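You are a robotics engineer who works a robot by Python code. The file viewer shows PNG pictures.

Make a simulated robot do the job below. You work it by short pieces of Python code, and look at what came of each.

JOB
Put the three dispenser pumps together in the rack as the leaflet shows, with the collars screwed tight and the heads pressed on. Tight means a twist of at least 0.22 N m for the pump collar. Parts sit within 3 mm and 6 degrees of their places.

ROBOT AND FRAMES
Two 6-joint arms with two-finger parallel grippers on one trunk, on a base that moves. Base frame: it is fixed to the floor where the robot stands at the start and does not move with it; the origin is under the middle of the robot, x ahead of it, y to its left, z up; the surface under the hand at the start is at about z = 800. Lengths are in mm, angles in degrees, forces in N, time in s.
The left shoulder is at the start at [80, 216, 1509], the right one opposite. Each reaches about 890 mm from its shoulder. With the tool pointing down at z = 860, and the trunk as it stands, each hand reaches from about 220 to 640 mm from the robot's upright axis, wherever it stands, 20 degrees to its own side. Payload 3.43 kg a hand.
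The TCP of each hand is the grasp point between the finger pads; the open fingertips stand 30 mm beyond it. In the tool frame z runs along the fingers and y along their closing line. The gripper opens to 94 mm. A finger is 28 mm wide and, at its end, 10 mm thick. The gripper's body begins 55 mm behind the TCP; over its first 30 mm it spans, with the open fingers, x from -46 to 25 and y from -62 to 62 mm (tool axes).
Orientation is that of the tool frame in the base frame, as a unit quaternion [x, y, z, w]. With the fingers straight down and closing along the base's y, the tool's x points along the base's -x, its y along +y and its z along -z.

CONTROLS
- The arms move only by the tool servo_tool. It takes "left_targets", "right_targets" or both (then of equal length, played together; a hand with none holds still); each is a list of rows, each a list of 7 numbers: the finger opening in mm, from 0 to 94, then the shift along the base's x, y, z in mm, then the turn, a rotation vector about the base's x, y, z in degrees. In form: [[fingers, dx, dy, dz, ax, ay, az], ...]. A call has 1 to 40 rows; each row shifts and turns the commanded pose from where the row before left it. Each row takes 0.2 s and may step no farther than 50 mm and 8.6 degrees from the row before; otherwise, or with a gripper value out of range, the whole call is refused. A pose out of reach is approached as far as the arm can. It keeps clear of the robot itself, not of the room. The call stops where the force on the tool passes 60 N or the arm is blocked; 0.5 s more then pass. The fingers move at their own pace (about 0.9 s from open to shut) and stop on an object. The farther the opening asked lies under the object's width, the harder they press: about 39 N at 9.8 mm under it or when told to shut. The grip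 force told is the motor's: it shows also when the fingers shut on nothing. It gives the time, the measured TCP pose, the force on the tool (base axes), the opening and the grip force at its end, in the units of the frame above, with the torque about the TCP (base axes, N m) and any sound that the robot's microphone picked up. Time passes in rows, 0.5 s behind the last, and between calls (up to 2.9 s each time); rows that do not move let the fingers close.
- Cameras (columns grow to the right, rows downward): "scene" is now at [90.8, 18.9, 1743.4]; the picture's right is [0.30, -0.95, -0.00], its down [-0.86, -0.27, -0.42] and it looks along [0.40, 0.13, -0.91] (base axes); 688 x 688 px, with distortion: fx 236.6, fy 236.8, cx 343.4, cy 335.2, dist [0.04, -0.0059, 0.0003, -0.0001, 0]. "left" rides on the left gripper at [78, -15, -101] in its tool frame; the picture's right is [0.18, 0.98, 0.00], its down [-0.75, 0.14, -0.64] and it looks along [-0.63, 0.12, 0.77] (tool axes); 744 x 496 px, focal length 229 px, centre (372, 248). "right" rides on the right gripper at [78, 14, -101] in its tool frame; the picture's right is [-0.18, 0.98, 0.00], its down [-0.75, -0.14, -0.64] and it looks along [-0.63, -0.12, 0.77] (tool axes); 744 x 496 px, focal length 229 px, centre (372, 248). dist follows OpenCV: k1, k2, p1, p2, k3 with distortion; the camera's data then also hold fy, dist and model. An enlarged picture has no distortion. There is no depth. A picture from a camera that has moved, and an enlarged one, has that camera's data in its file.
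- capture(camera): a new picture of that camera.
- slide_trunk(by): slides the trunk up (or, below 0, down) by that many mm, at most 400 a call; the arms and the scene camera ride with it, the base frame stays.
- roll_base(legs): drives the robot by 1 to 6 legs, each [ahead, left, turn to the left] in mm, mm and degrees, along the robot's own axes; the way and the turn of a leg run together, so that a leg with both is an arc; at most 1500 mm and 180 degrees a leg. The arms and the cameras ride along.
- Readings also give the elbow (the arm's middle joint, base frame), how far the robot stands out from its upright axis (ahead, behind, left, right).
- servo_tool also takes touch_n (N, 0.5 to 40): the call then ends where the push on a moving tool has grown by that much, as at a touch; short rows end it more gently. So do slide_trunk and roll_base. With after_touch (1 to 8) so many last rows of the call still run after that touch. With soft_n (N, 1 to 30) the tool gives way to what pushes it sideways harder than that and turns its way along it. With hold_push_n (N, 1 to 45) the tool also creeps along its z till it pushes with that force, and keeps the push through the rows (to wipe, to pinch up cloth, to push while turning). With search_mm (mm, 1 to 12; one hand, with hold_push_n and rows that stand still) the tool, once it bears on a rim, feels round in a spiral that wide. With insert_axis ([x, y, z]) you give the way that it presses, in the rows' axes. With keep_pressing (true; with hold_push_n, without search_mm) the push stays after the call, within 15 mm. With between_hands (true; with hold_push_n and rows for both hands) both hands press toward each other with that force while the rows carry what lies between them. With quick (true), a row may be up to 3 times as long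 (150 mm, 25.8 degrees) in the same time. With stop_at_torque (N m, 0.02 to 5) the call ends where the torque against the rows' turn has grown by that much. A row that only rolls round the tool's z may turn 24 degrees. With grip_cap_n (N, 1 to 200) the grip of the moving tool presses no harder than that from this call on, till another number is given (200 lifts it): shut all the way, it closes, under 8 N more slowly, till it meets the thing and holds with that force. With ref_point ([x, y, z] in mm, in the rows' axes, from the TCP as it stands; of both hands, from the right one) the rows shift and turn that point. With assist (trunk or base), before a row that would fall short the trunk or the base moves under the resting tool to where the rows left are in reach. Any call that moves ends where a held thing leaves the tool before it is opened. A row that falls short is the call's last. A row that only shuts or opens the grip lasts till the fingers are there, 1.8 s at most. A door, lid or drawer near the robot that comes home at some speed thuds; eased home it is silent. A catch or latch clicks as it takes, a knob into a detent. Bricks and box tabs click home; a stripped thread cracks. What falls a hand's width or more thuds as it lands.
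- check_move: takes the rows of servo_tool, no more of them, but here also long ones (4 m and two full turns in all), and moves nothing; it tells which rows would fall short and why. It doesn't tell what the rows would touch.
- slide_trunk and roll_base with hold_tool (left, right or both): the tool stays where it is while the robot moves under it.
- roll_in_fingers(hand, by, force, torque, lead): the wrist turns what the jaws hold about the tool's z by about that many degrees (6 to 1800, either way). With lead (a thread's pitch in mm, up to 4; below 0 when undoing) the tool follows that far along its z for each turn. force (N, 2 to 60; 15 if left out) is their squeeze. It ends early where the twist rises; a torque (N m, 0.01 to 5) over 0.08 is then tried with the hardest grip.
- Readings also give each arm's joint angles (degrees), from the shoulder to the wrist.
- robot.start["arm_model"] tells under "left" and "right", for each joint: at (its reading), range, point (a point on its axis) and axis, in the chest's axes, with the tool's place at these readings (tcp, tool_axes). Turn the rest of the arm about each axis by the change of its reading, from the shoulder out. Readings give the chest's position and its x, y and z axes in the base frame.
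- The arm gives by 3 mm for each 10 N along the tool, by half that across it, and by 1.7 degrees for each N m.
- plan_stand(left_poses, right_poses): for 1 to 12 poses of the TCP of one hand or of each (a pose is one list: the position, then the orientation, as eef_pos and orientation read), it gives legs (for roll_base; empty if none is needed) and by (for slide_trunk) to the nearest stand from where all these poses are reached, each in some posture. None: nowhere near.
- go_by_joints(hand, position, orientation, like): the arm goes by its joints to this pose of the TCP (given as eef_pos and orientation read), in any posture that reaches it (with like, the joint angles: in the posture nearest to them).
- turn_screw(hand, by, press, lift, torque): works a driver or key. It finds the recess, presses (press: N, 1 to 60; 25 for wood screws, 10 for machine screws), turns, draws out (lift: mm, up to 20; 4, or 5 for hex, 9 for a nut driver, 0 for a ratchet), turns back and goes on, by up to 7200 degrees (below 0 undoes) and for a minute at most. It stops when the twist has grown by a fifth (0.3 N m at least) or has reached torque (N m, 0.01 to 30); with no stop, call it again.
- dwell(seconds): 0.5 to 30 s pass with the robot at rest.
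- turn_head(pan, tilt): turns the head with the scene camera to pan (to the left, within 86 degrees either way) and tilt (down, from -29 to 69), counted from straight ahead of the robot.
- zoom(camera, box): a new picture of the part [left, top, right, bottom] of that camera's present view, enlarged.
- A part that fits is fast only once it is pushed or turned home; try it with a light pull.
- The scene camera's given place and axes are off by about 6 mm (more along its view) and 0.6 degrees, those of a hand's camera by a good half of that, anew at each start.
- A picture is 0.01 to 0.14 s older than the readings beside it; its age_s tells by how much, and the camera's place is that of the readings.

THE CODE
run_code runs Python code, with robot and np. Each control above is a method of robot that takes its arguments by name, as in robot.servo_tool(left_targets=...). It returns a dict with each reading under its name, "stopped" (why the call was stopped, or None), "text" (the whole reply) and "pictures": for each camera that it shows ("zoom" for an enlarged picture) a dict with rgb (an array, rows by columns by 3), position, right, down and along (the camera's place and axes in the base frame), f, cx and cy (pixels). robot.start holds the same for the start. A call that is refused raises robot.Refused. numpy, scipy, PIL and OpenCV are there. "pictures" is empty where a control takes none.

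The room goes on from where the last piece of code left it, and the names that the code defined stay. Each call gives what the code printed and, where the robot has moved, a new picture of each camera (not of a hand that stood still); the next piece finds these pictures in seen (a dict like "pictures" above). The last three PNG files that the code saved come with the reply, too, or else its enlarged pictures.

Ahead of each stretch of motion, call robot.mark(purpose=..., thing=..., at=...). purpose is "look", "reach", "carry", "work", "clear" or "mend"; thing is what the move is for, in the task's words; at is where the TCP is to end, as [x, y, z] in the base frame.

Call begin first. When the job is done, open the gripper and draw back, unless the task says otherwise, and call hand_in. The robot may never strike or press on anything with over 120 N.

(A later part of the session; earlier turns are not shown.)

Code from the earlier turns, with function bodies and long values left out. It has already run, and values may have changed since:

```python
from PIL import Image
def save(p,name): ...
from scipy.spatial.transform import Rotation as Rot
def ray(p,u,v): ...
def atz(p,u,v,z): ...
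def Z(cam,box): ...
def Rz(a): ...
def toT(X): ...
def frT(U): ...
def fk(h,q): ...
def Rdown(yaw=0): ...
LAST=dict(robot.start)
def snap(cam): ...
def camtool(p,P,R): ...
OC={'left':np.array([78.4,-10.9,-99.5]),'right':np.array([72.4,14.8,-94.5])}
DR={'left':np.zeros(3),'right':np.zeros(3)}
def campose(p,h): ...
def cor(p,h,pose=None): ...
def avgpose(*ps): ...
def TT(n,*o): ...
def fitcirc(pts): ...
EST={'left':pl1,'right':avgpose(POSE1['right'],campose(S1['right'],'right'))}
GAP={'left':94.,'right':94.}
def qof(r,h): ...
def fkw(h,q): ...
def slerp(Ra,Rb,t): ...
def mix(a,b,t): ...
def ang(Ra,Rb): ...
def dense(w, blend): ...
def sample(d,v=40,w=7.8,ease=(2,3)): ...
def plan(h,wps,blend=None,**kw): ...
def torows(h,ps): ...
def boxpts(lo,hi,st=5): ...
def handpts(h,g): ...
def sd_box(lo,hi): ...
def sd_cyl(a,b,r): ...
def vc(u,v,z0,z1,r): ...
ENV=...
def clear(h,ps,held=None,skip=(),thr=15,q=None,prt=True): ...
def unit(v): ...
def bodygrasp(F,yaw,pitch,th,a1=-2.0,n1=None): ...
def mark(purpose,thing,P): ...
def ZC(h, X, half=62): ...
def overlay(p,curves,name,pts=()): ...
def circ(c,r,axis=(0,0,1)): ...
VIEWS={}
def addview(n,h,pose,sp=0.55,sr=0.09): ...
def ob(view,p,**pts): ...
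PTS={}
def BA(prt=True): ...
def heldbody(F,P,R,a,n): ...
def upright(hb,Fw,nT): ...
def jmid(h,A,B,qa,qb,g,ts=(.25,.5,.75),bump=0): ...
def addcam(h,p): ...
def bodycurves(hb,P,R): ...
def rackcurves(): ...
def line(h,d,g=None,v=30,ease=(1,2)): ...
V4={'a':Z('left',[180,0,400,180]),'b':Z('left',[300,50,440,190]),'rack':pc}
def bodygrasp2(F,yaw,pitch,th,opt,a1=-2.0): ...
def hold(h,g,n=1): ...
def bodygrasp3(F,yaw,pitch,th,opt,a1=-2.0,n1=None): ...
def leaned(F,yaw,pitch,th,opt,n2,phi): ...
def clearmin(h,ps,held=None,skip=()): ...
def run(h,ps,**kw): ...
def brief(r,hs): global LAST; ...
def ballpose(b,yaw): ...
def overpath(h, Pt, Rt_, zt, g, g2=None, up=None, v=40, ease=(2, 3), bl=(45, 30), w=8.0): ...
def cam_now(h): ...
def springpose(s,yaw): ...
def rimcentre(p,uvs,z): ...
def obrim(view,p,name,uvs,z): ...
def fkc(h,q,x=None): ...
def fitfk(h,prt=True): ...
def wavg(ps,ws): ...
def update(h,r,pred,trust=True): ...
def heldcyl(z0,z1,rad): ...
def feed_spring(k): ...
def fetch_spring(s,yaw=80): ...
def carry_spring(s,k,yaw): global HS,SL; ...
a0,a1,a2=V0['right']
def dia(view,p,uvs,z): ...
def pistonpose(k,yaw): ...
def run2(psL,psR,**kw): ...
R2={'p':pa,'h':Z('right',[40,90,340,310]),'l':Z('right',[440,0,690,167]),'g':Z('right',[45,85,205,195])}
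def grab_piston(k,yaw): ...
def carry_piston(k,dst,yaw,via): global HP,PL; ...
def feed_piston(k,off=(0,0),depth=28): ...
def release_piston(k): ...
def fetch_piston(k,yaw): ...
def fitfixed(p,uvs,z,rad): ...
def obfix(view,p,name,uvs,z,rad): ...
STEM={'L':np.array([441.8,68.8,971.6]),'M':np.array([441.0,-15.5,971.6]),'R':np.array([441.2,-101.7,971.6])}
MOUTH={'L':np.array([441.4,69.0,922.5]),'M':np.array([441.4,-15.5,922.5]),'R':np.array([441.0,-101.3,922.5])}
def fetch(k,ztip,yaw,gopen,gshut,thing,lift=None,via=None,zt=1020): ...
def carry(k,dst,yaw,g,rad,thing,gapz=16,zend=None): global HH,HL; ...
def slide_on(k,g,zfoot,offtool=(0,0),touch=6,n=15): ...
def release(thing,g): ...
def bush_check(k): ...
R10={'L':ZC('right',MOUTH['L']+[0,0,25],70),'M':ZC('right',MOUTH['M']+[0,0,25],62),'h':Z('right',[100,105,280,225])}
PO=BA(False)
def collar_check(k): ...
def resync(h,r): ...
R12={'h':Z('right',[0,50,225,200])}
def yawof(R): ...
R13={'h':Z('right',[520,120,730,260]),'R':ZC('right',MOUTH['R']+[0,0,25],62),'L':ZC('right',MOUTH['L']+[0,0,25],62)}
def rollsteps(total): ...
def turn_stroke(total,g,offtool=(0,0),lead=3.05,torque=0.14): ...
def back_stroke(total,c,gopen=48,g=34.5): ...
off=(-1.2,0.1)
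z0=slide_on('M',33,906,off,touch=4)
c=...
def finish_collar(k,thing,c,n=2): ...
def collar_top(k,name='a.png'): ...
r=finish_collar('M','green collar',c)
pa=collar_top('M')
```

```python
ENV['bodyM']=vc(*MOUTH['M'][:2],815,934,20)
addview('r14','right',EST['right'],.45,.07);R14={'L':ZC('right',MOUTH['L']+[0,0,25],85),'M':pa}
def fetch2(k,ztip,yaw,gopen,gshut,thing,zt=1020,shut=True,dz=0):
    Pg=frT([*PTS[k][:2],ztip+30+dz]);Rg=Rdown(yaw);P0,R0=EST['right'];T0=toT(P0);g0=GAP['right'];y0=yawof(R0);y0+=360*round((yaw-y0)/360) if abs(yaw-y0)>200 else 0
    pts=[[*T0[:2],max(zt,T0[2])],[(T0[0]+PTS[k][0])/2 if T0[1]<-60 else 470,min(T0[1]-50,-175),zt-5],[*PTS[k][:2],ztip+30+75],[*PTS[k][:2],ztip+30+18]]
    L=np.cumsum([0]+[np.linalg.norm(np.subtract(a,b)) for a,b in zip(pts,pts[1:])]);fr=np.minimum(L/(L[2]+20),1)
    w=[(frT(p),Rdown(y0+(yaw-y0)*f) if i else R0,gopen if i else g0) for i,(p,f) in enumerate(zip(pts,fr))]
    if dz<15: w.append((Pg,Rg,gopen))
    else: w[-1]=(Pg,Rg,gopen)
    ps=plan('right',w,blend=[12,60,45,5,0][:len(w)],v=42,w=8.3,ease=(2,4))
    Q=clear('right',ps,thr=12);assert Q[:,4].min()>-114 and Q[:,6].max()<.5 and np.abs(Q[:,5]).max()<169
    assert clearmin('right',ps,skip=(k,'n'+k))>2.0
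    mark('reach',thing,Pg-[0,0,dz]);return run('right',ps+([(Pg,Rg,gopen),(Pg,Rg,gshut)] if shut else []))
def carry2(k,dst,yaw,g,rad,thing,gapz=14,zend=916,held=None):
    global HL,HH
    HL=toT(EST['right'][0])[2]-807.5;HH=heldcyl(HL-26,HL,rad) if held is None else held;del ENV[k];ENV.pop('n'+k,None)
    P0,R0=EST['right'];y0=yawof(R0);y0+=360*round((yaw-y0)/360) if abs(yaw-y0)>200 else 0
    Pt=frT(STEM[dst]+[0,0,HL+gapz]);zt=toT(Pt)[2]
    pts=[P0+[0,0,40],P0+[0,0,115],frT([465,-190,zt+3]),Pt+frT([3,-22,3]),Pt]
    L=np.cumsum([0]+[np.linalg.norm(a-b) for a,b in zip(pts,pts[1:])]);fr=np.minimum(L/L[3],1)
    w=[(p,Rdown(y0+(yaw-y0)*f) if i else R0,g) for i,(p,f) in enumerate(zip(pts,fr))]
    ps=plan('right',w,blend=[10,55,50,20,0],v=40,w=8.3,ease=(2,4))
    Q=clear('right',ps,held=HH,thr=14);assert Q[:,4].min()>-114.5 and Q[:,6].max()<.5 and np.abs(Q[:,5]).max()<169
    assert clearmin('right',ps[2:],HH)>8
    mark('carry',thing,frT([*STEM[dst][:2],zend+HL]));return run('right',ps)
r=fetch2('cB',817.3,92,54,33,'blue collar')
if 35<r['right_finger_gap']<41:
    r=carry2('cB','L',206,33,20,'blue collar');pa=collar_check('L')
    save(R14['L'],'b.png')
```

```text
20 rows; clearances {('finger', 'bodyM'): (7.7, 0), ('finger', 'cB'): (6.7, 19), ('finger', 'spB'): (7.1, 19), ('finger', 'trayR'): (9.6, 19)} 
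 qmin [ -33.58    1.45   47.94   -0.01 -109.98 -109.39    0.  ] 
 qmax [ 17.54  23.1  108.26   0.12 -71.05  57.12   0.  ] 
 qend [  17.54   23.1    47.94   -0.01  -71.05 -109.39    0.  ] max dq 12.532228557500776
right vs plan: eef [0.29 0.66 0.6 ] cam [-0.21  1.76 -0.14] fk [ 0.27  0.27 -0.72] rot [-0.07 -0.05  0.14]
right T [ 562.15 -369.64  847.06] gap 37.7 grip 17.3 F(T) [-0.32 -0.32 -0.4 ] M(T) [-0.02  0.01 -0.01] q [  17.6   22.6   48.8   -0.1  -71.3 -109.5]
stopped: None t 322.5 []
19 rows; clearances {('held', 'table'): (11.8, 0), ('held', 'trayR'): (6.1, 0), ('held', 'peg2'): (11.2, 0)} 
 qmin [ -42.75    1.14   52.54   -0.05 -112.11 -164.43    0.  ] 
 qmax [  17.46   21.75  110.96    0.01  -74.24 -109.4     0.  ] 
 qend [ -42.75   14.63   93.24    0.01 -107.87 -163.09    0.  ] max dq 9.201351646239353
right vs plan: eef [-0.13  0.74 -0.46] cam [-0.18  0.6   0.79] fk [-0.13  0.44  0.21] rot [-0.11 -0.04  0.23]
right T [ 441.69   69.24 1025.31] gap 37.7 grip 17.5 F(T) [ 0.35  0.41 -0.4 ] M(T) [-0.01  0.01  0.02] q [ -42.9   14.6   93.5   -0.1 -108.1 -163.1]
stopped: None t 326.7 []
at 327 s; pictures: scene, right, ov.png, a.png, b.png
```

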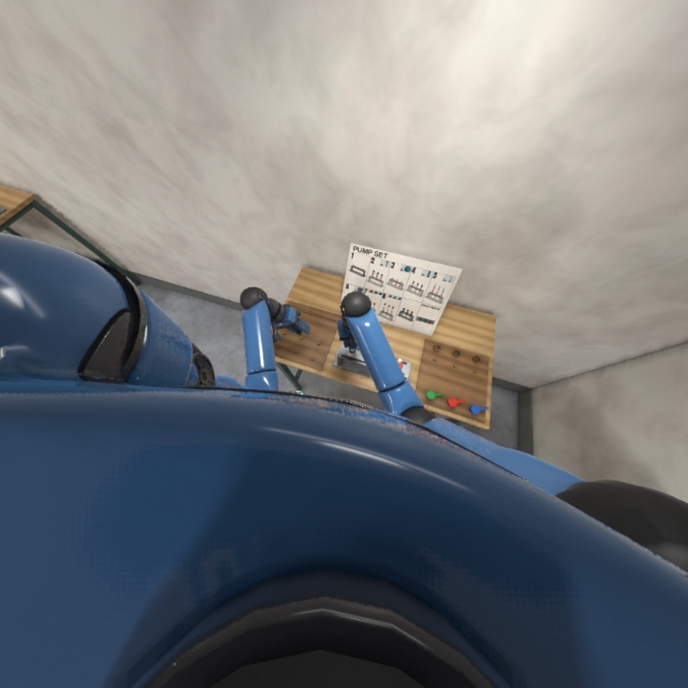

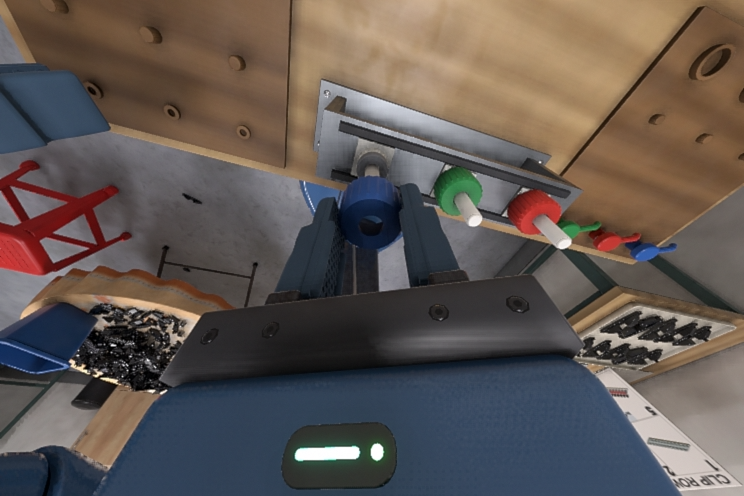

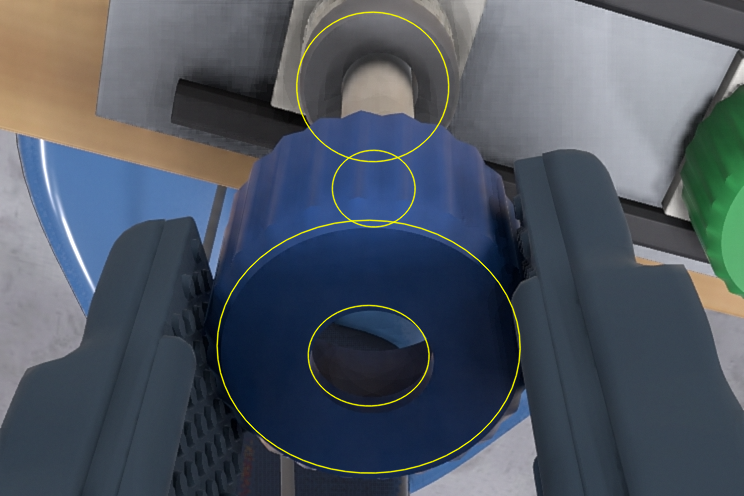

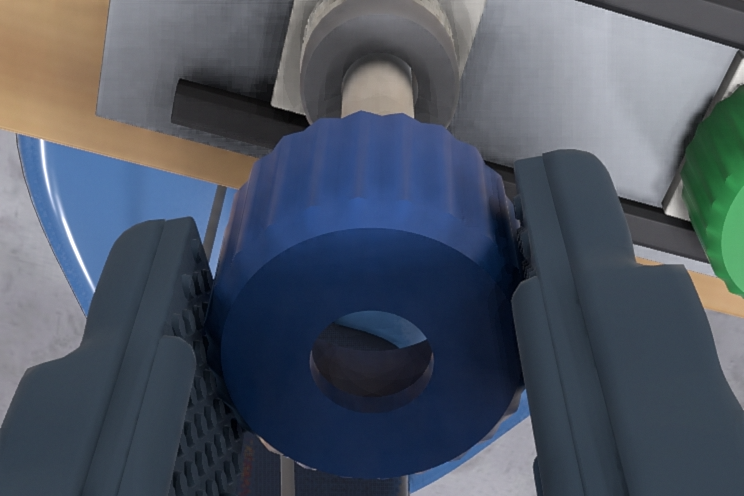

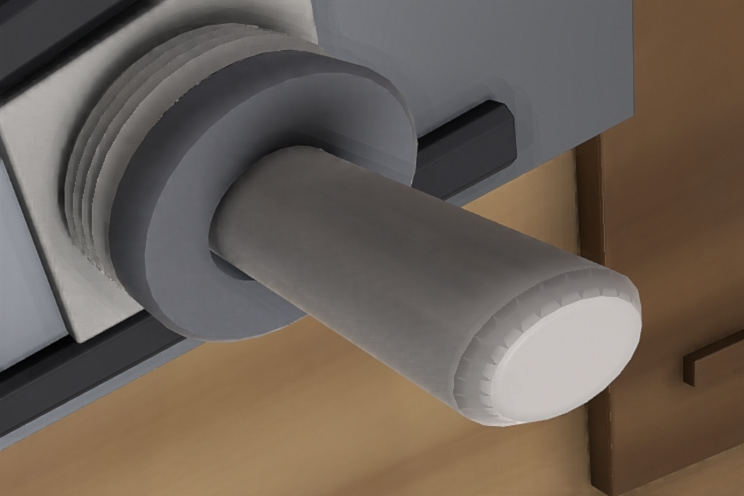

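```python
addview('r15','right',EST['right'],.45,.07);R15={'M':ZC('right',MOUTH['M']+[0,0,35],62),'R':ZC('right',MOUTH['R']+[0,0,35],62)}
z0=slide_on('L',33,906,(-0.75,-0.3),touch=4)
if 914<z0<919:
    mark('work','blue collar',EST['right'][0]-[0,0,9])
    r,c=turn_stroke(165-qof(LAST,'right')[5],34.5,(-0.7,0.1))
    if r['stopped'] is None and np.linalg.norm(r['right_ft_force'])<5:
        r=finish_collar('L','blue collar',c)
    pa=collar_top('L');print('foot z',toT(EST['right'][0])[2]-HL)
    save(Z('left',[105,0,265,107]),'b.png')
```

```text
correct [ 0.9  -0.32  0.  ]
right vs plan: eef [ 1.   -0.26  0.04] cam [-1.09 -1.13 -0.69] fk [-0.48 -0.83  0.2 ] rot [0.23 0.32 0.07]
right T [442.18  68.38 955.63] gap 37.7 grip 17.2 F(T) [-1.58  1.26  0.7 ] M(T) [ 0.09  0.04 -0.06] q [ -42.6   13.5   82.5    0.3  -96.1 -163.4]
stopped: stopped in row 16 (right hand): the force on the tool changed by as much as was asked; the commanded pose now lies on the row's line, as far along as the tool got t 330.4 []
foot z 916.0726918739174
right vs plan: eef [-1.12  1.63  0.25] cam [-1.13  0.06 -0.69] fk [-1.04  1.55  0.71] rot [-0.15 -0.35 -0.37]
right T [440.99  69.64 953.09] gap 37.8 grip 11.8 F(T) [-0.35 -0.41  1.  ] M(T) [-0.02 -0.03  0.  ] q [-43.1  13.5  82.1  -0.1 -95.5 165.8]
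stopped: None t 333.8 []
turned 329.20000000000005
right vs plan: eef [1.13 1.21 0.71] cam [0.27 0.09 1.75] fk [ 1.15 -0.08  0.84] rot [0.34 0.12 0.32]
right T [442.36  68.18 953.92] gap 38.3 grip 14.0 F(T) [-1.49  1.86  2.  ] M(T) [0.06 0.01 0.  ] q [ -42.5   13.4   82.3    0.3  -95.5 -165.9]
stopped: None t 338.3 []
right vs plan: eef [-0.62 -0.05  0.38] cam [-0.82 -0.11 -0.98] fk [-0.37 -0.58 -0.72] rot [-0.01 -0.1  -0.28]
right T [441.93  67.91 950.68] gap 38.2 grip 13.2 F(T) [-2.22  4.11  5.3 ] M(T) [0.04 0.06 0.02] q [-42.6  13.3  81.8   0.2 -94.9 165.4]
stopped: None t 342.0 []
turned 331.3
right vs plan: eef [ 1.46  1.15 -0.98] cam [ 0.26 -0.26 -0.11] fk [ 0.34 -0.26 -0.63] rot [ 0.03  0.12 -0.13]
right T [442.83  68.24 950.19] gap 38.0 grip 15.5 F(T) [-2.06  2.68 -0.2 ] M(T) [0.1  0.07 0.01] q [ -42.5   13.4   81.6    0.3  -94.8 -165. ]
stopped: None t 347.6 []
right vs plan: eef [-1.22  0.77 -0.5 ] cam [-0.79  0.61  1.24] fk [-0.86 -0.11 -0.32] rot [ 0.1  -0.11 -0.08]
right T [442.07  68.46 947.39] gap 38.0 grip 15.2 F(T) [-4.37  2.71  0.4 ] M(T) [0.16 0.18 0.03] q [-42.6  13.3  81.2   0.3 -94.2 165.1]
stopped: None t 351.2 []
turned 330.1
foot z 907.8312654750891
right vs plan: eef [ 0.19 -0.27  0.38] cam [ 0.99 -0.28  0.22] fk [-0.05  0.12 -0.18] rot [-0.03 -0.02  0.02]
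right T [442.21  67.89 946.05] gap 57.7 grip 0.1 F(T) [-0.63 -0.    0.4 ] M(T) [0.03 0.   0.01] q [-42.7  13.5  80.7   0.2 -94.3  77. ]
stopped: the twist at the wrist rose to the torque asked for t 375.1 ['fingers rolled: 131.0', 'strokes: 3', 'stopped: the twist at the wrist rose to the torque asked for']
foot z 906.489670291442
at 375 s; pictures: scene, right, a.png, b.png
```

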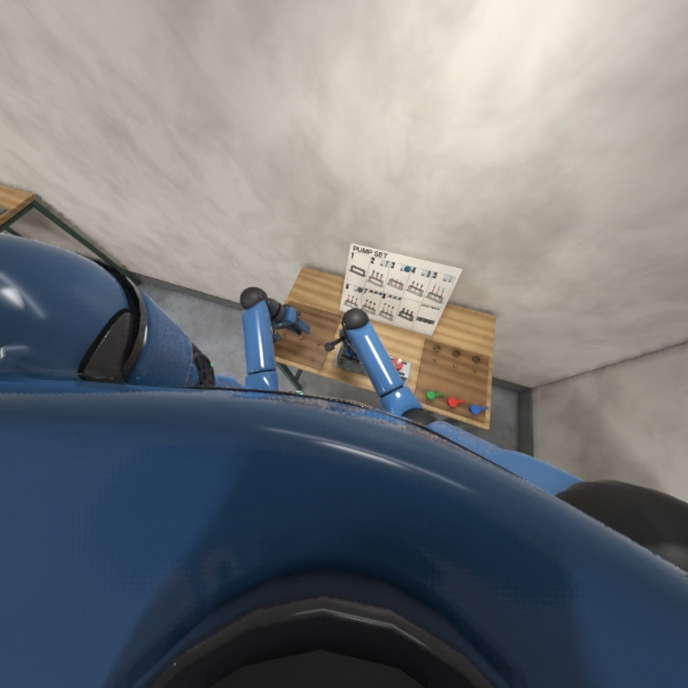

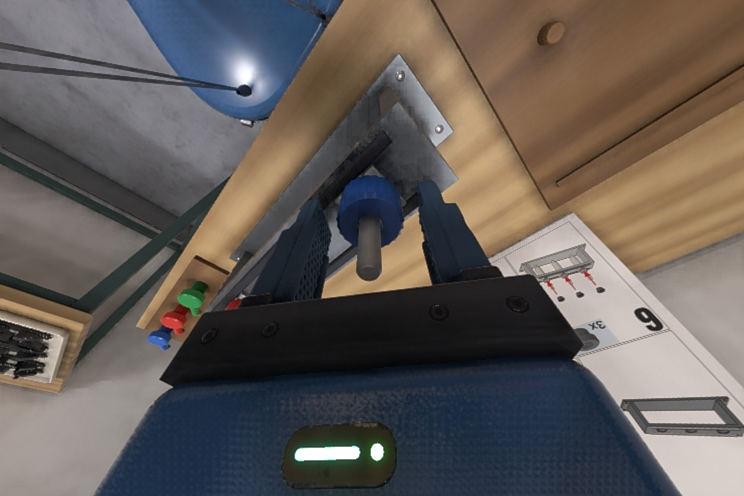

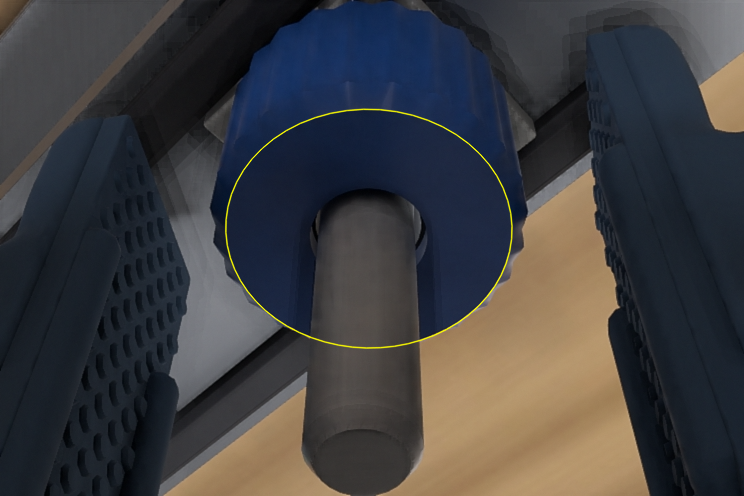

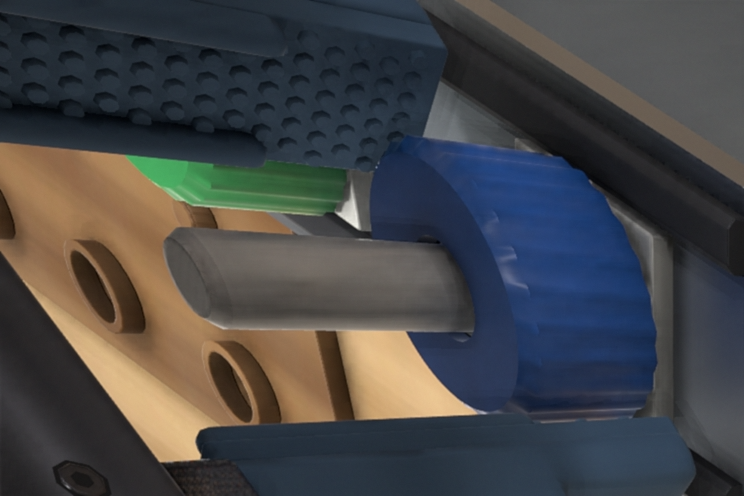

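```python
ENV['bodyL']=vc(*MOUTH['L'][:2],815,934,20)
addview('r16','right',EST['right'],.45,.07);R16={'L':pa}
ob('r12',R12['h'],hG=(556,166),hR=(207,167),cG=(348,461))
save(R13['h'],'a.png');save(R15['M'],'b.png');save(R15['R'],'c.png')
def nozzle(view,p,uva,uvb,z):
    q=cor(p,VIEWS[view][0],PO[view] if view in PO else VIEWS[view][1]);a=toT(atz(q,*uva,z));b=toT(atz(q,*uvb,z));d=b-a
    return round(np.degrees(np.arctan2(d[1],d[0])),1),a[:2],b[:2]
for z in(831,834):
    print(z,'blue',nozzle('r0',a0,(148,307),(107,412),z),nozzle('r10',R10['h'],(102,318),(88,352),z))
    print(z,'red',nozzle('r0',a0,(413,95),(350,228),z),nozzle('r10',R10['h'],(305,251),(282,292),z),nozzle('r12',R12['h'],(187,203),(143,242),z))
    print(z,'green',nozzle('r10',R10['h'],(528,174),(492,230),z),nozzle('r12',R12['h'],(524,206),(463,248),z),nozzle('r2',R2['g'],(313,288),(448,420),z))
```

```text
831 blue (np.float64(-64.1), array([ 404.74, -431.45]), array([ 416.56, -455.75])) (np.float64(-62.6), array([ 407.71, -436.81]), array([ 415.8 , -452.45]))
831 red (np.float64(-64.6), array([ 404.72, -350.92]), array([ 417.18, -377.15])) (np.float64(-63.4), array([ 407.14, -355.61]), array([ 415.96, -373.21])) (np.float64(-64.3), array([ 407.39, -356.68]), array([ 416.36, -375.32]))
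831 green (np.float64(-62.4), array([ 405.75, -273.97]), array([ 416.87, -295.27])) (np.float64(-65.1), array([ 406.3 , -274.17]), array([ 416.02, -295.07])) (np.float64(-62.0), array([ 402.84, -272.05]), array([ 414.72, -294.36]))
834 blue (np.float64(-64.1), array([ 405.07, -430.78]), array([ 416.79, -454.88])) (np.float64(-62.6), array([ 407.31, -433.17]), array([ 415.32, -448.64]))
834 red (np.float64(-64.6), array([ 405.05, -350.88]), array([ 417.4, -376.9])) (np.float64(-63.4), array([ 406.75, -352.8 ]), array([ 415.48, -370.22])) (np.float64(-64.3), array([ 406.83, -353.07]), array([ 415.66, -371.44]))
834 green (np.float64(-62.4), array([ 405.38, -271.99]), array([ 416.38, -293.08])) (np.float64(-65.1), array([ 405.75, -271.72]), array([ 415.33, -292.33])) (np.float64(-62.0), array([ 405.92, -270.62]), array([ 417.6 , -292.58]))
at 375 s; pictures: a.png, b.png, c.png
```

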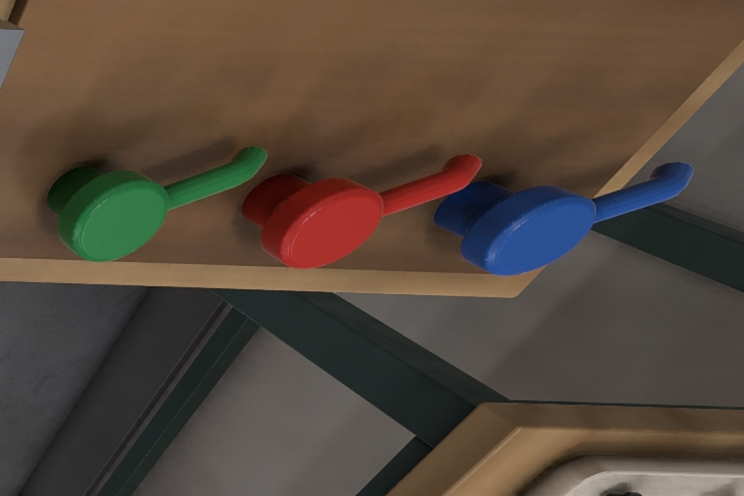

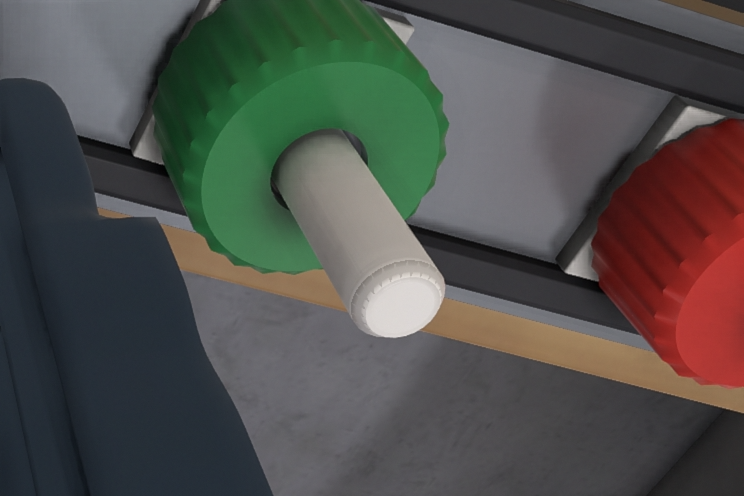

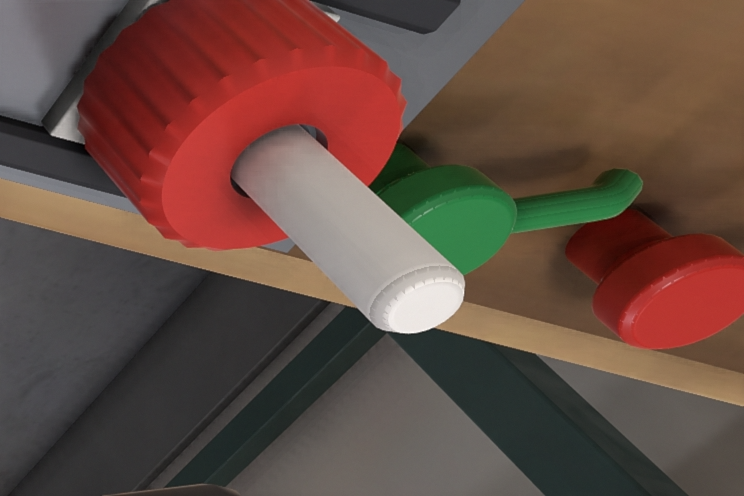

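```python
ob('r13',R13['h'],hG=(120,225),hR=(329,229),hB=(537,236))
ob('r15',R15['M'],sM2=(403,306));ob('r15',R15['R'],sR2=(422,305));ob('r14',R14['M'],sM2=(379,451))
PO=BA(False);print(OC['right'],DR['right'])
for n in('hB','hR','hG','sM2'): print(n,PTS[n])
print('sL',toT(atz(cor(R16['L'],'right',VIEWS['r16'][1]),362,462,971.6)),'sR',toT(atz(cor(R15['R'],'right',PO['r15']),422,305,971.6)))
lp2=cor(Z('left',[105,0,265,107]),'left',PO['lp']);print('sL',TT('',(lp2,186,277),(cor(R16['L'],'right',VIEWS['r16'][1]),362,462)))
NZ=-63.6
for k in('hG','hR','hB'):
    d=np.array([np.cos(np.radians(NZ)),np.sin(np.radians(NZ)),0]);c=np.array([*PTS[k][:2],831.5]);ENV['n'+k]=sd_cyl(c,c+57*d,6);ENV[k]=vc(*PTS[k][:2],805,839,16)
def headpts(R,HL):
    d=R.T@frT([np.cos(np.radians(NZ)),np.sin(np.radians(NZ)),0])
    return np.vstack([heldcyl(HL-20,HL,9),heldcyl(HL-31,HL-20,16)]+[circ(np.array([0,0,HL-24])+s*d,6,d)[::10] for s in np.linspace(16,57,8)]),d
r=fetch2('hB',826,98,44,21,'blue head')
if 28<r['right_finger_gap']<33:
    hp,ND=headpts(EST['right'][1],toT(EST['right'][0])[2]-807.5)
    r=carry2('hB','L',98-(180+NZ),21,16,'blue head',gapz=11,zend=957,held=hp)
    pa=ZC('right',STEM['L']+[-12,0,25],100)
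    P,R=EST['right'];top=toT(P+R[:,2]*(HL-31));nz=toT(P+R[:,2]*(HL-25.5))
    overlay(pa,[circ(top,13.5),circ(MOUTH['L']+[0,0,10.9],17.55),circ(STEM['L']-[0,0,3],6),np.array([nz+[-15,0,0],nz+[-46,0,0]])],'ov.png');save(pa,'a.png');save(Z('left',[45,0,265,147]),'b.png')
```

```text
[ 72.97  14.6  -95.94] [ 0.06 -0.04 -0.07]
hB [ 397.17 -415.75  837.65]
hR [ 397.31 -335.53  838.53]
hG [ 396.82 -255.97  838.77]
sM2 [441.12 -14.43 972.08]
sL [441.68  67.86 971.6 ] sR [441.01 -99.46 971.6 ]
 [441.78  67.9  971.72] [0.15, 0.15]
sL [441.78  67.9  971.72]
22 rows; clearances {('finger', 'bodyL'): (8.4, 0), ('finger', 'hB'): (6.0, 21), ('finger', 'nhR'): (9.5, 21), ('finger', 'nhB'): (10.5, 21)} 
 qmin [ -42.52   -5.62   82.84   -0.01 -109.78 -131.51    0.  ] 
 qmax [ 33.67  13.78 109.32   0.22 -81.25  76.78   0.  ] 
 qend [  33.67   -1.77   83.02   -0.01  -81.25 -131.51    0.  ] max dq 13.547288045188381
right vs plan: eef [-0.55 -1.27  0.  ] cam [-1.29 -0.78  0.63] fk [-0.34 -0.85  0.08] rot [-0.11  0.03 -0.02]
right T [ 396.68 -416.51  856.15] gap 29.6 grip 34.6 F(T) [0.44 0.38 0.2 ] M(T) [ 0.04 -0.    0.  ] q [  34.    -2.1   83.6   -0.1  -81.4 -131.8]
stopped: None t 380.6 []
19 rows; clearances {('finger', 'nhR'): (10.9, 0), ('held', 'table'): (12.0, 0), ('held', 'trayR'): (6.3, 0), ('held', 'stemM'): (13.9, 14), ('held', 'stemL'): (11.3, 18)} 
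 qmin [ -42.74   -5.08   86.04   -0.1  -113.18 -131.59    0.  ] 
 qmax [ 33.79  14.83 113.45   0.01 -83.69  61.3    0.  ] 
 qend [ -42.74   14.83   94.06    0.01 -108.9    61.3     0.  ] max dq 14.77752412539347
right vs plan: eef [ 1.16  2.41 -0.85] cam [ 0.07  0.87 -0.84] fk [ 0.65  0.93 -0.5 ] rot [ 0.09 -0.1   0.24]
right T [ 442.32   69.82 1030.71] gap 29.6 grip 34.1 F(T) [ 0.16  0.79 -0.8 ] M(T) [-0.02  0.02 -0.01] q [ -42.9   14.8   94.2    0.  -108.9   61.3]
stopped: None t 384.9 []
at 385 s; pictures: scene, right, ov.png, a.png, b.png
```

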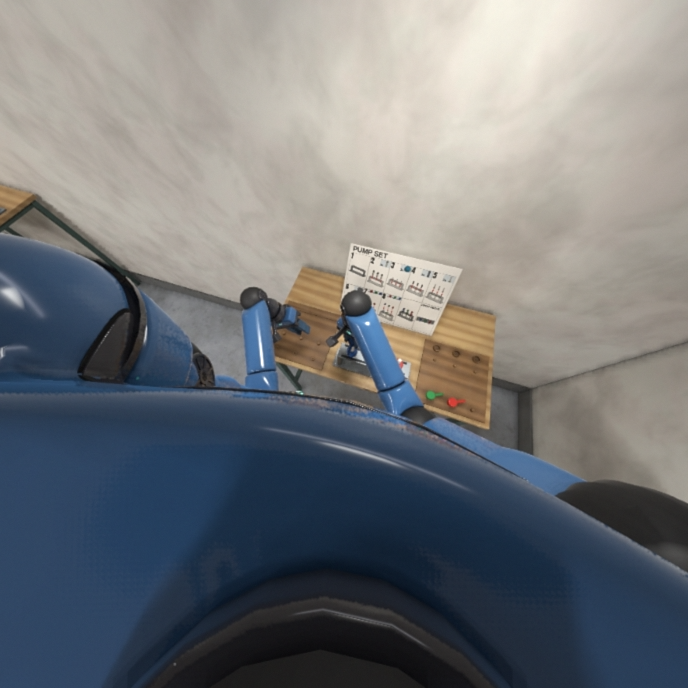

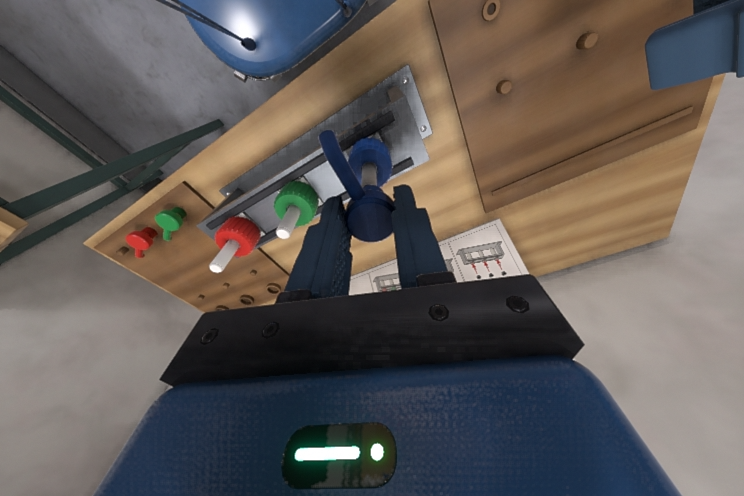

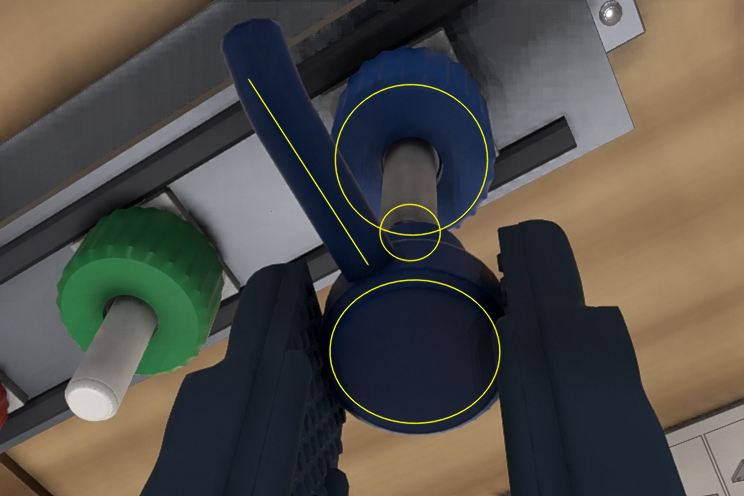

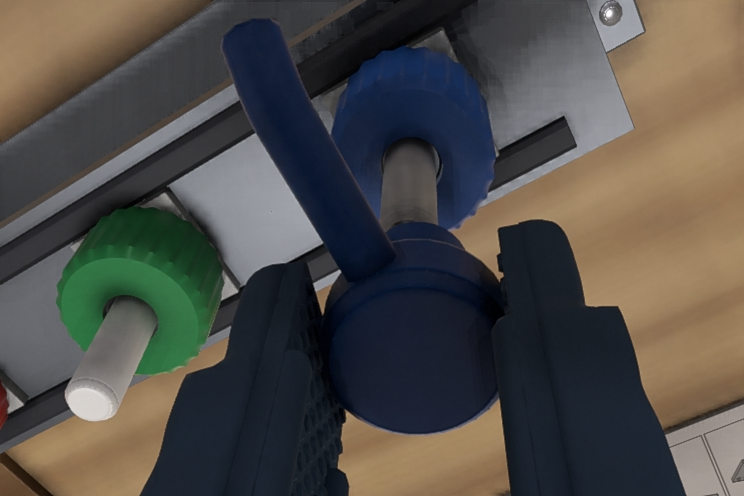

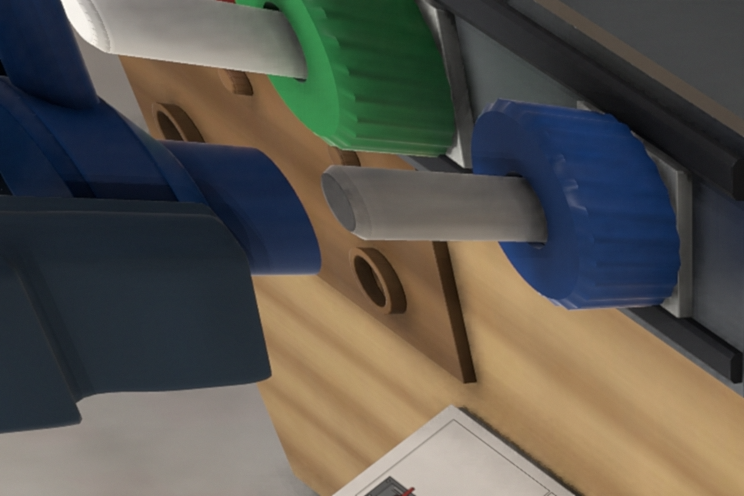

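```python
def line3d(obs):
    N=[];b=[]
    for q,ua,ub in obs:
        o,d1=ray(q,*ua);_,d2=ray(q,*ub);n=unit(np.cross(d1,d2));N.append(n);b.append(n@o)
    N=np.array(N);d=np.linalg.svd(N)[2][-1];return N,np.array(b),toT(d)
def cq(v,p): return cor(p,VIEWS[v][0],PO[v])
for name,obs in [('blue',[(cq('r0',a0),(148,307),(107,412)),(cq('r13',R13['h']),(596,210),(655,193)),(cq('r2',R2['h']),(367,440),(394,461)),(cq('l4',V4['b']),(468,92),(455,68))]),
                 ('green',[(cq('r13',R13['h']),(168,197),(235,173)),(cq('r10',R10['h']),(528,174),(492,230)),(cq('r2',R2['g']),(313,288),(448,420)),(cq('r15',R15['R']),(517,215),(600,202)),(cq('r12',R12['h']),(524,206),(463,248))]),
                 ('red',[(cq('r0',a0),(413,95),(350,228)),(cq('r13',R13['h']),(383,204),(447,181)),(cq('r10',R10['h']),(305,251),(282,292)),(cq('r2',R2['h']),(298,320),(340,355))])]:
    N,b,d=line3d(obs);d=d*np.sign(d[0]);print(name,'azimuth',np.degrees(np.arctan2(d[1],d[0])),'slope',np.degrees(np.arcsin(d[2])))
pn=ZC('right',STEM['L']+[-25,0,35],62);save(pn,'a.png')
ps_=Z('scene',[325,335,385,395]);save(ps_,'b.png')
```

```text
blue azimuth -64.71163926299519 slope 0.18522878232719192
green azimuth -64.15517486552228 slope -1.968937086048955
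red azimuth -64.70082081211999 slope -3.7201162507898067
at 385 s; pictures: a.png, b.png
```

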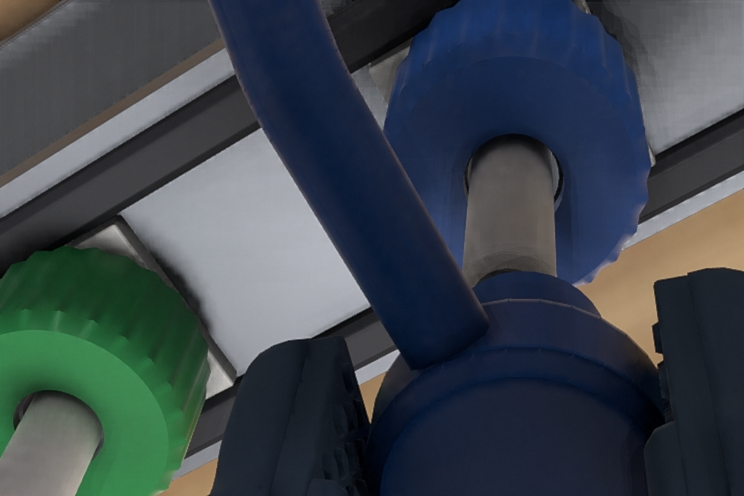

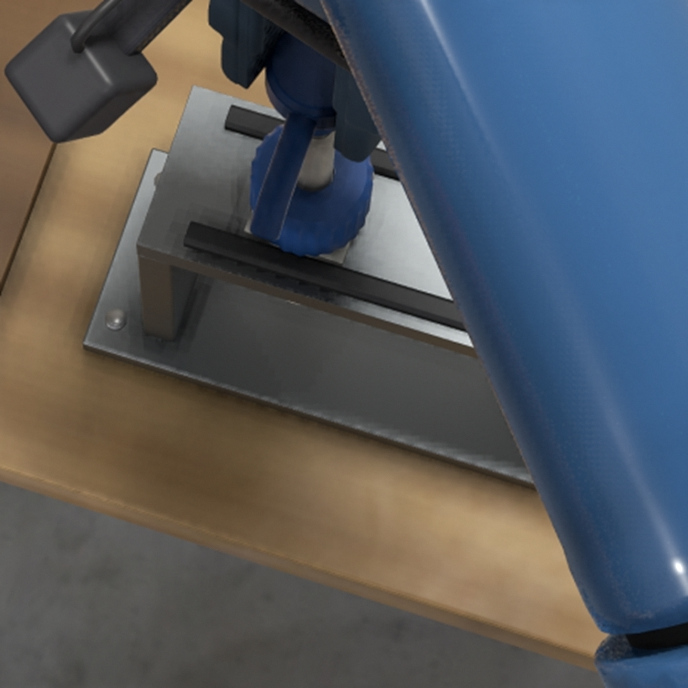

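```python
def azim(p,ua,ub,z,dz=0):
    a=toT(atz(p,*ua,z));b=toT(atz(p,*ub,z+dz));d=b-a;return round(np.degrees(np.arctan2(d[1],d[0]))%360,1),a.round(1),b.round(1)
P,R=EST['right'];zn=toT(P+R[:,2]*(HL-25.5))[2]
for dz in(0,-0.8):
    print('edge1',azim(pn,(412,368),(266,135),zn,dz),'edge2',azim(pn,(488,322),(352,78),zn,dz))
print('scene',azim(ps_,(287,120),(256,205),zn),azim(ps_,(314,124),(285,214),zn),'rack edge',azim(ps_,(192,87),(137,245),902),'rail',azim(ps_,(190,222),(460,302),906))
```

```text
edge1 (np.float64(178.3), array([ 428.4,   65.7, 1007.6]), array([ 403.4,   66.5, 1007.6])) edge2 (np.float64(177.6), array([ 427.8,   74.5, 1007.6]), array([ 403. ,   75.6, 1007.6]))
edge1 (np.float64(178.9), array([ 428.4,   65.7, 1007.6]), array([ 403.6,   66.2, 1006.8])) edge2 (np.float64(178.1), array([ 427.8,   74.5, 1007.6]), array([ 403.2,   75.4, 1006.8]))
scene (np.float64(178.3), array([ 429.3,   74.2, 1007.6]), array([ 401.1,   75. , 1007.6])) (np.float64(180.1), array([ 430.5,   66.3, 1007.6]), array([ 401. ,   66.2, 1007.6])) rack edge (np.float64(180.0), array([474.1, 118.5, 902. ]), array([414.8, 118.5, 902. ])) rail (np.float64(270.1), array([426.3, 103.9, 906. ]), array([426.4,  12. , 906. ]))
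at 385 s; pictures: none, as the robot has not moved
```

```python
def head_down(d,dyaw,dist=34,touch=3):
    P,R=EST['right'];R1=Rz(dyaw)@R;P1=P+frT([*d,-3]);P2=P+frT([*d,-dist]);n=int(np.ceil((dist-3)/3))
    r=run('right',[(P1,R1,21)]+[(P1+(P2-P1)*t,R1,21) for t in np.linspace(0,1,n+1)[1:]],touch_n=touch)
    z=toT(EST['right'][0])[2]-HL;print('foot z',z);return z
STEM['L']=np.array([441.8,67.9,971.6])
z=head_down((-1.1,-1.4),1.3)
save(Z('left',[75,0,265,127]),'b.png');save(ZC('right',STEM['L']+[-8,0,0],90),'a.png')
```

```text
right vs plan: eef [-0.24  0.93 -0.02] cam [-0.78 -0.18  0.95] fk [-1.12  0.57 -0.58] rot [ 0.01  0.05 -0.21]
right T [ 440.53   68.81 1014.73] gap 29.6 grip 34.0 F(T) [-0.06  0.13 -0.7 ] M(T) [ 0.01 -0.04  0.  ] q [ -43.    14.    92.3    0.1 -106.3   60.3]
stopped: stopped in row 8 (right hand): the force on the tool changed by as much as was asked; the commanded pose now lies on the row's line, as far along as the tool got t 386.9 []
foot z 966.0769109467043
at 387 s; pictures: scene, right, b.png, a.png
```

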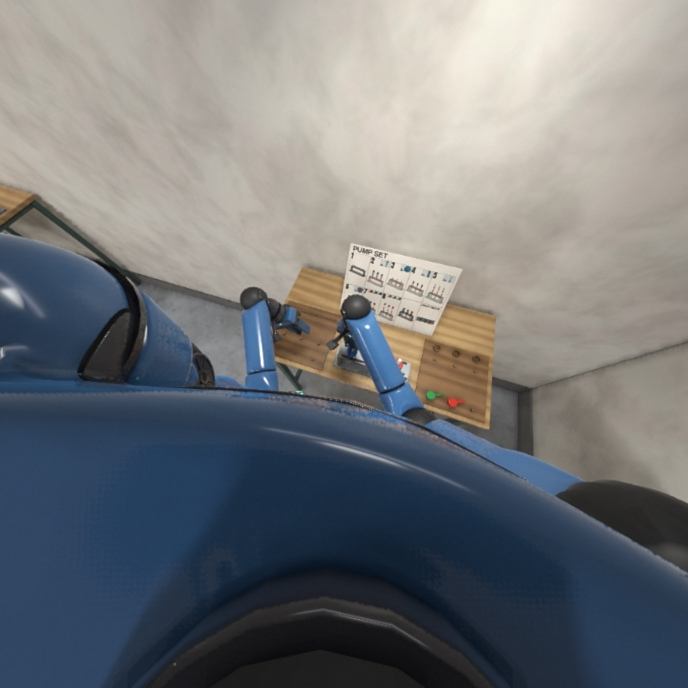

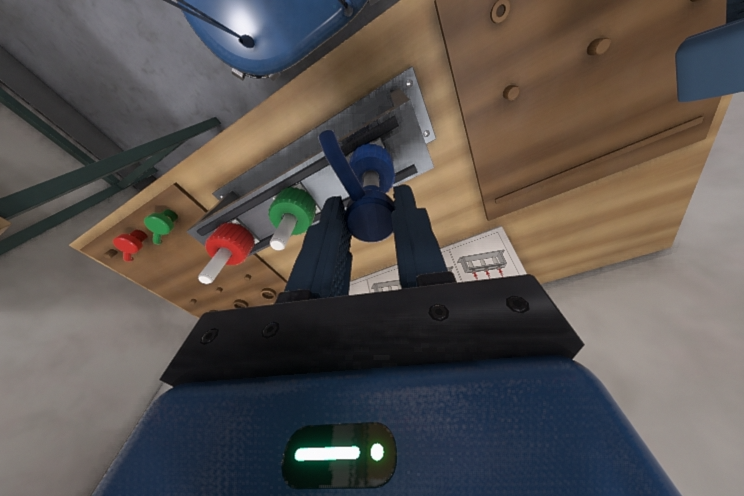

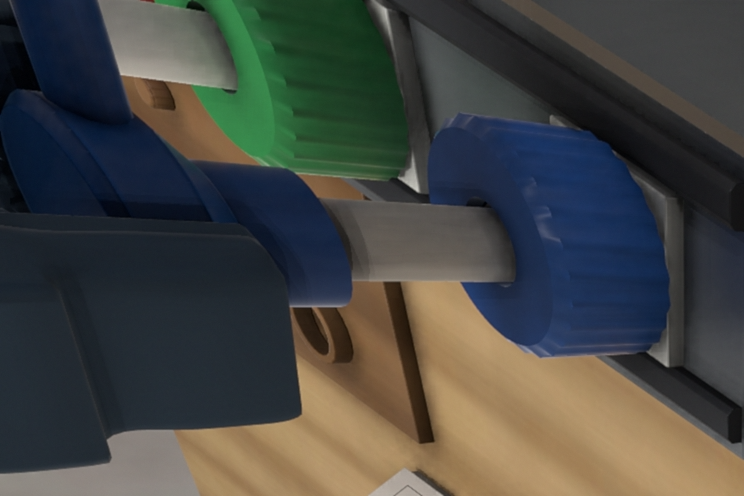

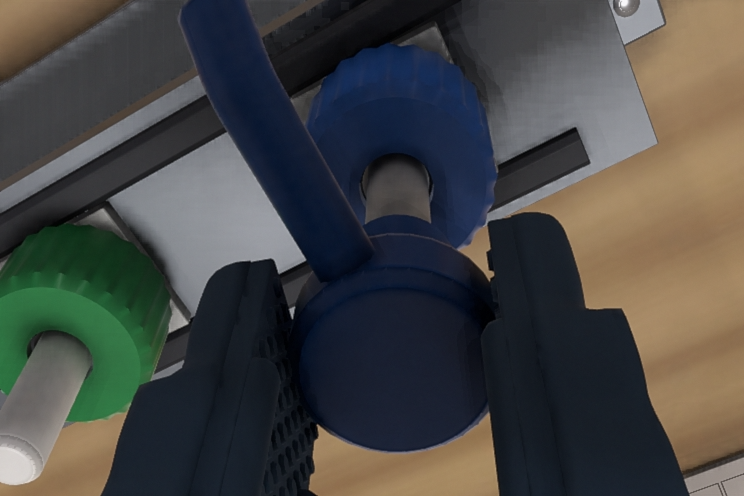

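```python
def press(dist,touch,step=2.0,g=21):
    P,R=EST['right'];n=int(np.ceil(dist/step))
    r=run('right',[(P+[0,0,-dist*t],R,g) for t in np.linspace(0,1,n+1)[1:]],touch_n=touch)
    z=toT(EST['right'][0])[2]-HL;print('foot z',z);return r,z
mark('work','blue head',EST['right'][0]-[0,0,12])
r,z=press(30,25)
print([l for l in r['text'].split('\n') if not l.startswith('left')])
save(Z('left',[75,0,265,127]),'b.png');save(ZC('right',STEM['L']+[-8,0,-10],90),'a.png')
```

```text
right vs plan: eef [1.43 2.52 0.02] cam [ 1.69  0.8  -0.97] fk [ 1.79  1.24 -0.54] rot [ 0.06  0.04 -0.09]
right T [ 441.91   69.98 1005.76] gap 29.6 grip 34.7 F(T) [0.12 0.7  2.1 ] M(T) [-0.02 -0.   -0.02] q [ -42.9   14.1   90.6    0.1 -104.6   60.3]
stopped: stopped in row 13 (right hand): the force on the tool changed by as much as was asked; the commanded pose now lies on the row's line, as far along as the tool got t 390.0 ['heard: snap']
foot z 957.1102426447868
['time_s: 390.0', 'right_eef_pos: [397.2, 206.5, 1006.2]', 'right_orientation: [-0.01, 1.0, 0.001, -0.001]', 'right_ft_force: [-0.1, 0.7, 2.1]', 'right_torque: [-0.02, -0.01, -0.02]', 'right_finger_gap: 29.6', 'right_grip_force: 34.7', 'right_joint angles: [-42.9, 14.1, 0.0, 90.6, 0.1, -104.6, 60.3]', 'right_elbow: [246.9, -73.9, 1165.8]', "right joints allow a turn about the tool's z of: [110.0, -230.0]", 'trunk travel left (down, up): [-840.0, 0.0]', 'robot x, y, heading: [42.0, -0.4, 18.4]', 'stands out: [457.0, 389.0, 442.0, 342.0]', 'chest position: [42.5, -3.1, 1507.7]', 'chest axes: [[0.9482, 0.3176, 0.0], [-0.3176, 0.9482, 0.0], [0.0, 0.0, 1.0]]', 'head pan, tilt: [17.3, 64.9]', 'heard: snap', "stopped in row 13 (right hand): the force on the tool changed by as much as was asked; the commanded pose now lies on the row's line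, as far along as the tool got"]
at 390 s; pictures: scene, right, b.png, a.png
```

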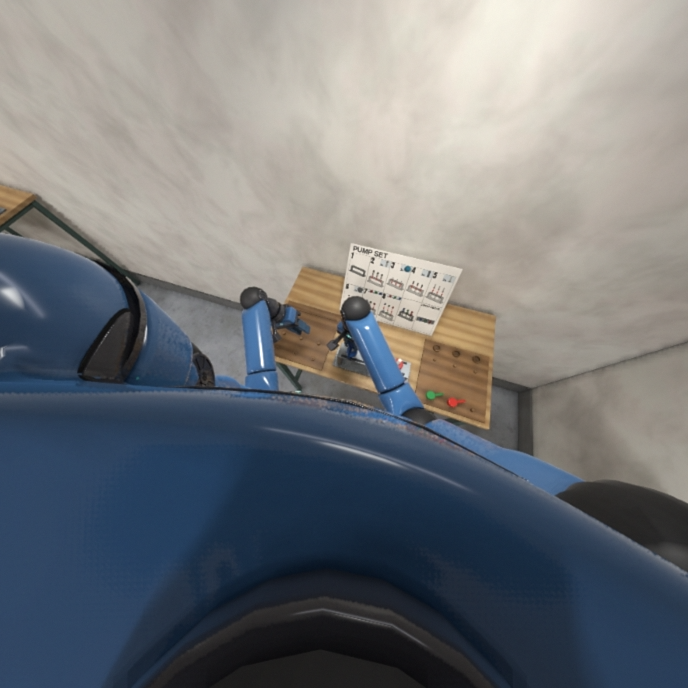

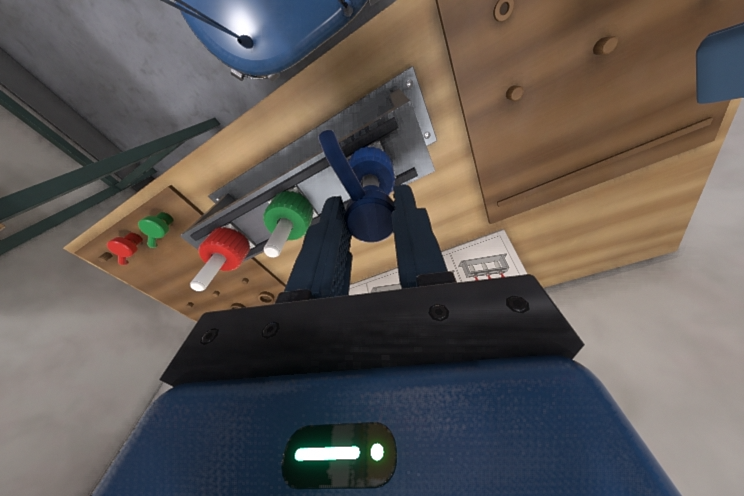

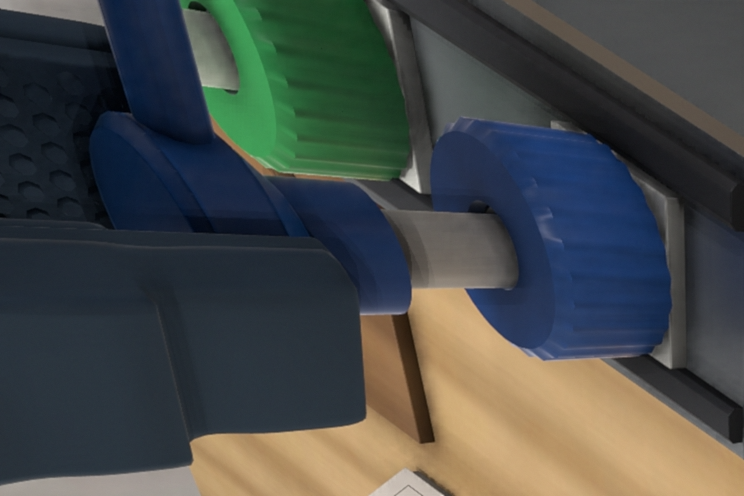

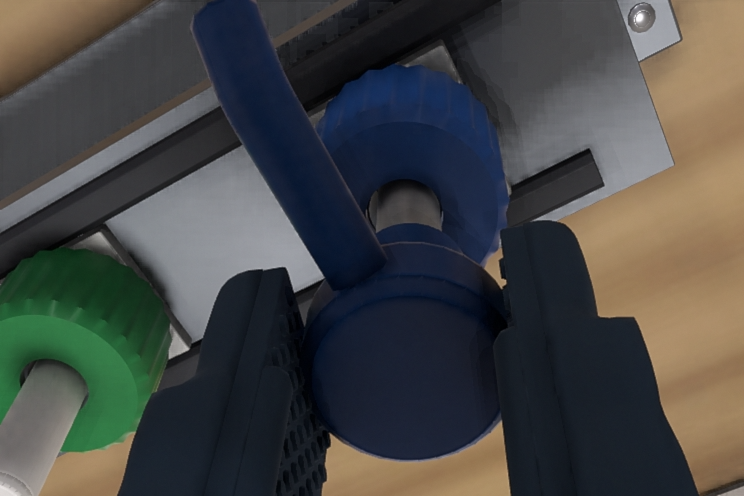

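```python
pL0=Z('left',[130,10,260,97]);pr0_=ZC('right',STEM['L']+[-8,0,-20],62);box0=pr0_
r=run('right',line('right',[0,0,2.8],v=1.5,ease=(0,0)),touch_n=5)
pL1=Z('left',[130,10,260,97])
im=np.vstack([np.asarray(pL0['rgb'])[100:400],np.asarray(pL1['rgb'])[100:400]]).astype('uint8');Image.fromarray(im).save('a.png')
```

```text
right vs plan: eef [-2.04 -0.8   0.34] cam [-0.22 -1.77 -2.22] fk [-0.94 -1.19 -0.82] rot [ 0.03 -0.06 -0.02]
right T [ 441.07   68.97 1007.85] gap 29.6 grip 34.6 F(T) [-0.35 -0.1  -0.6 ] M(T) [0.03 0.01 0.  ] q [ -42.9   13.8   91.4    0.1 -105.    60.3]
stopped: None t 390.8 []
at 391 s; pictures: scene, a.png
```

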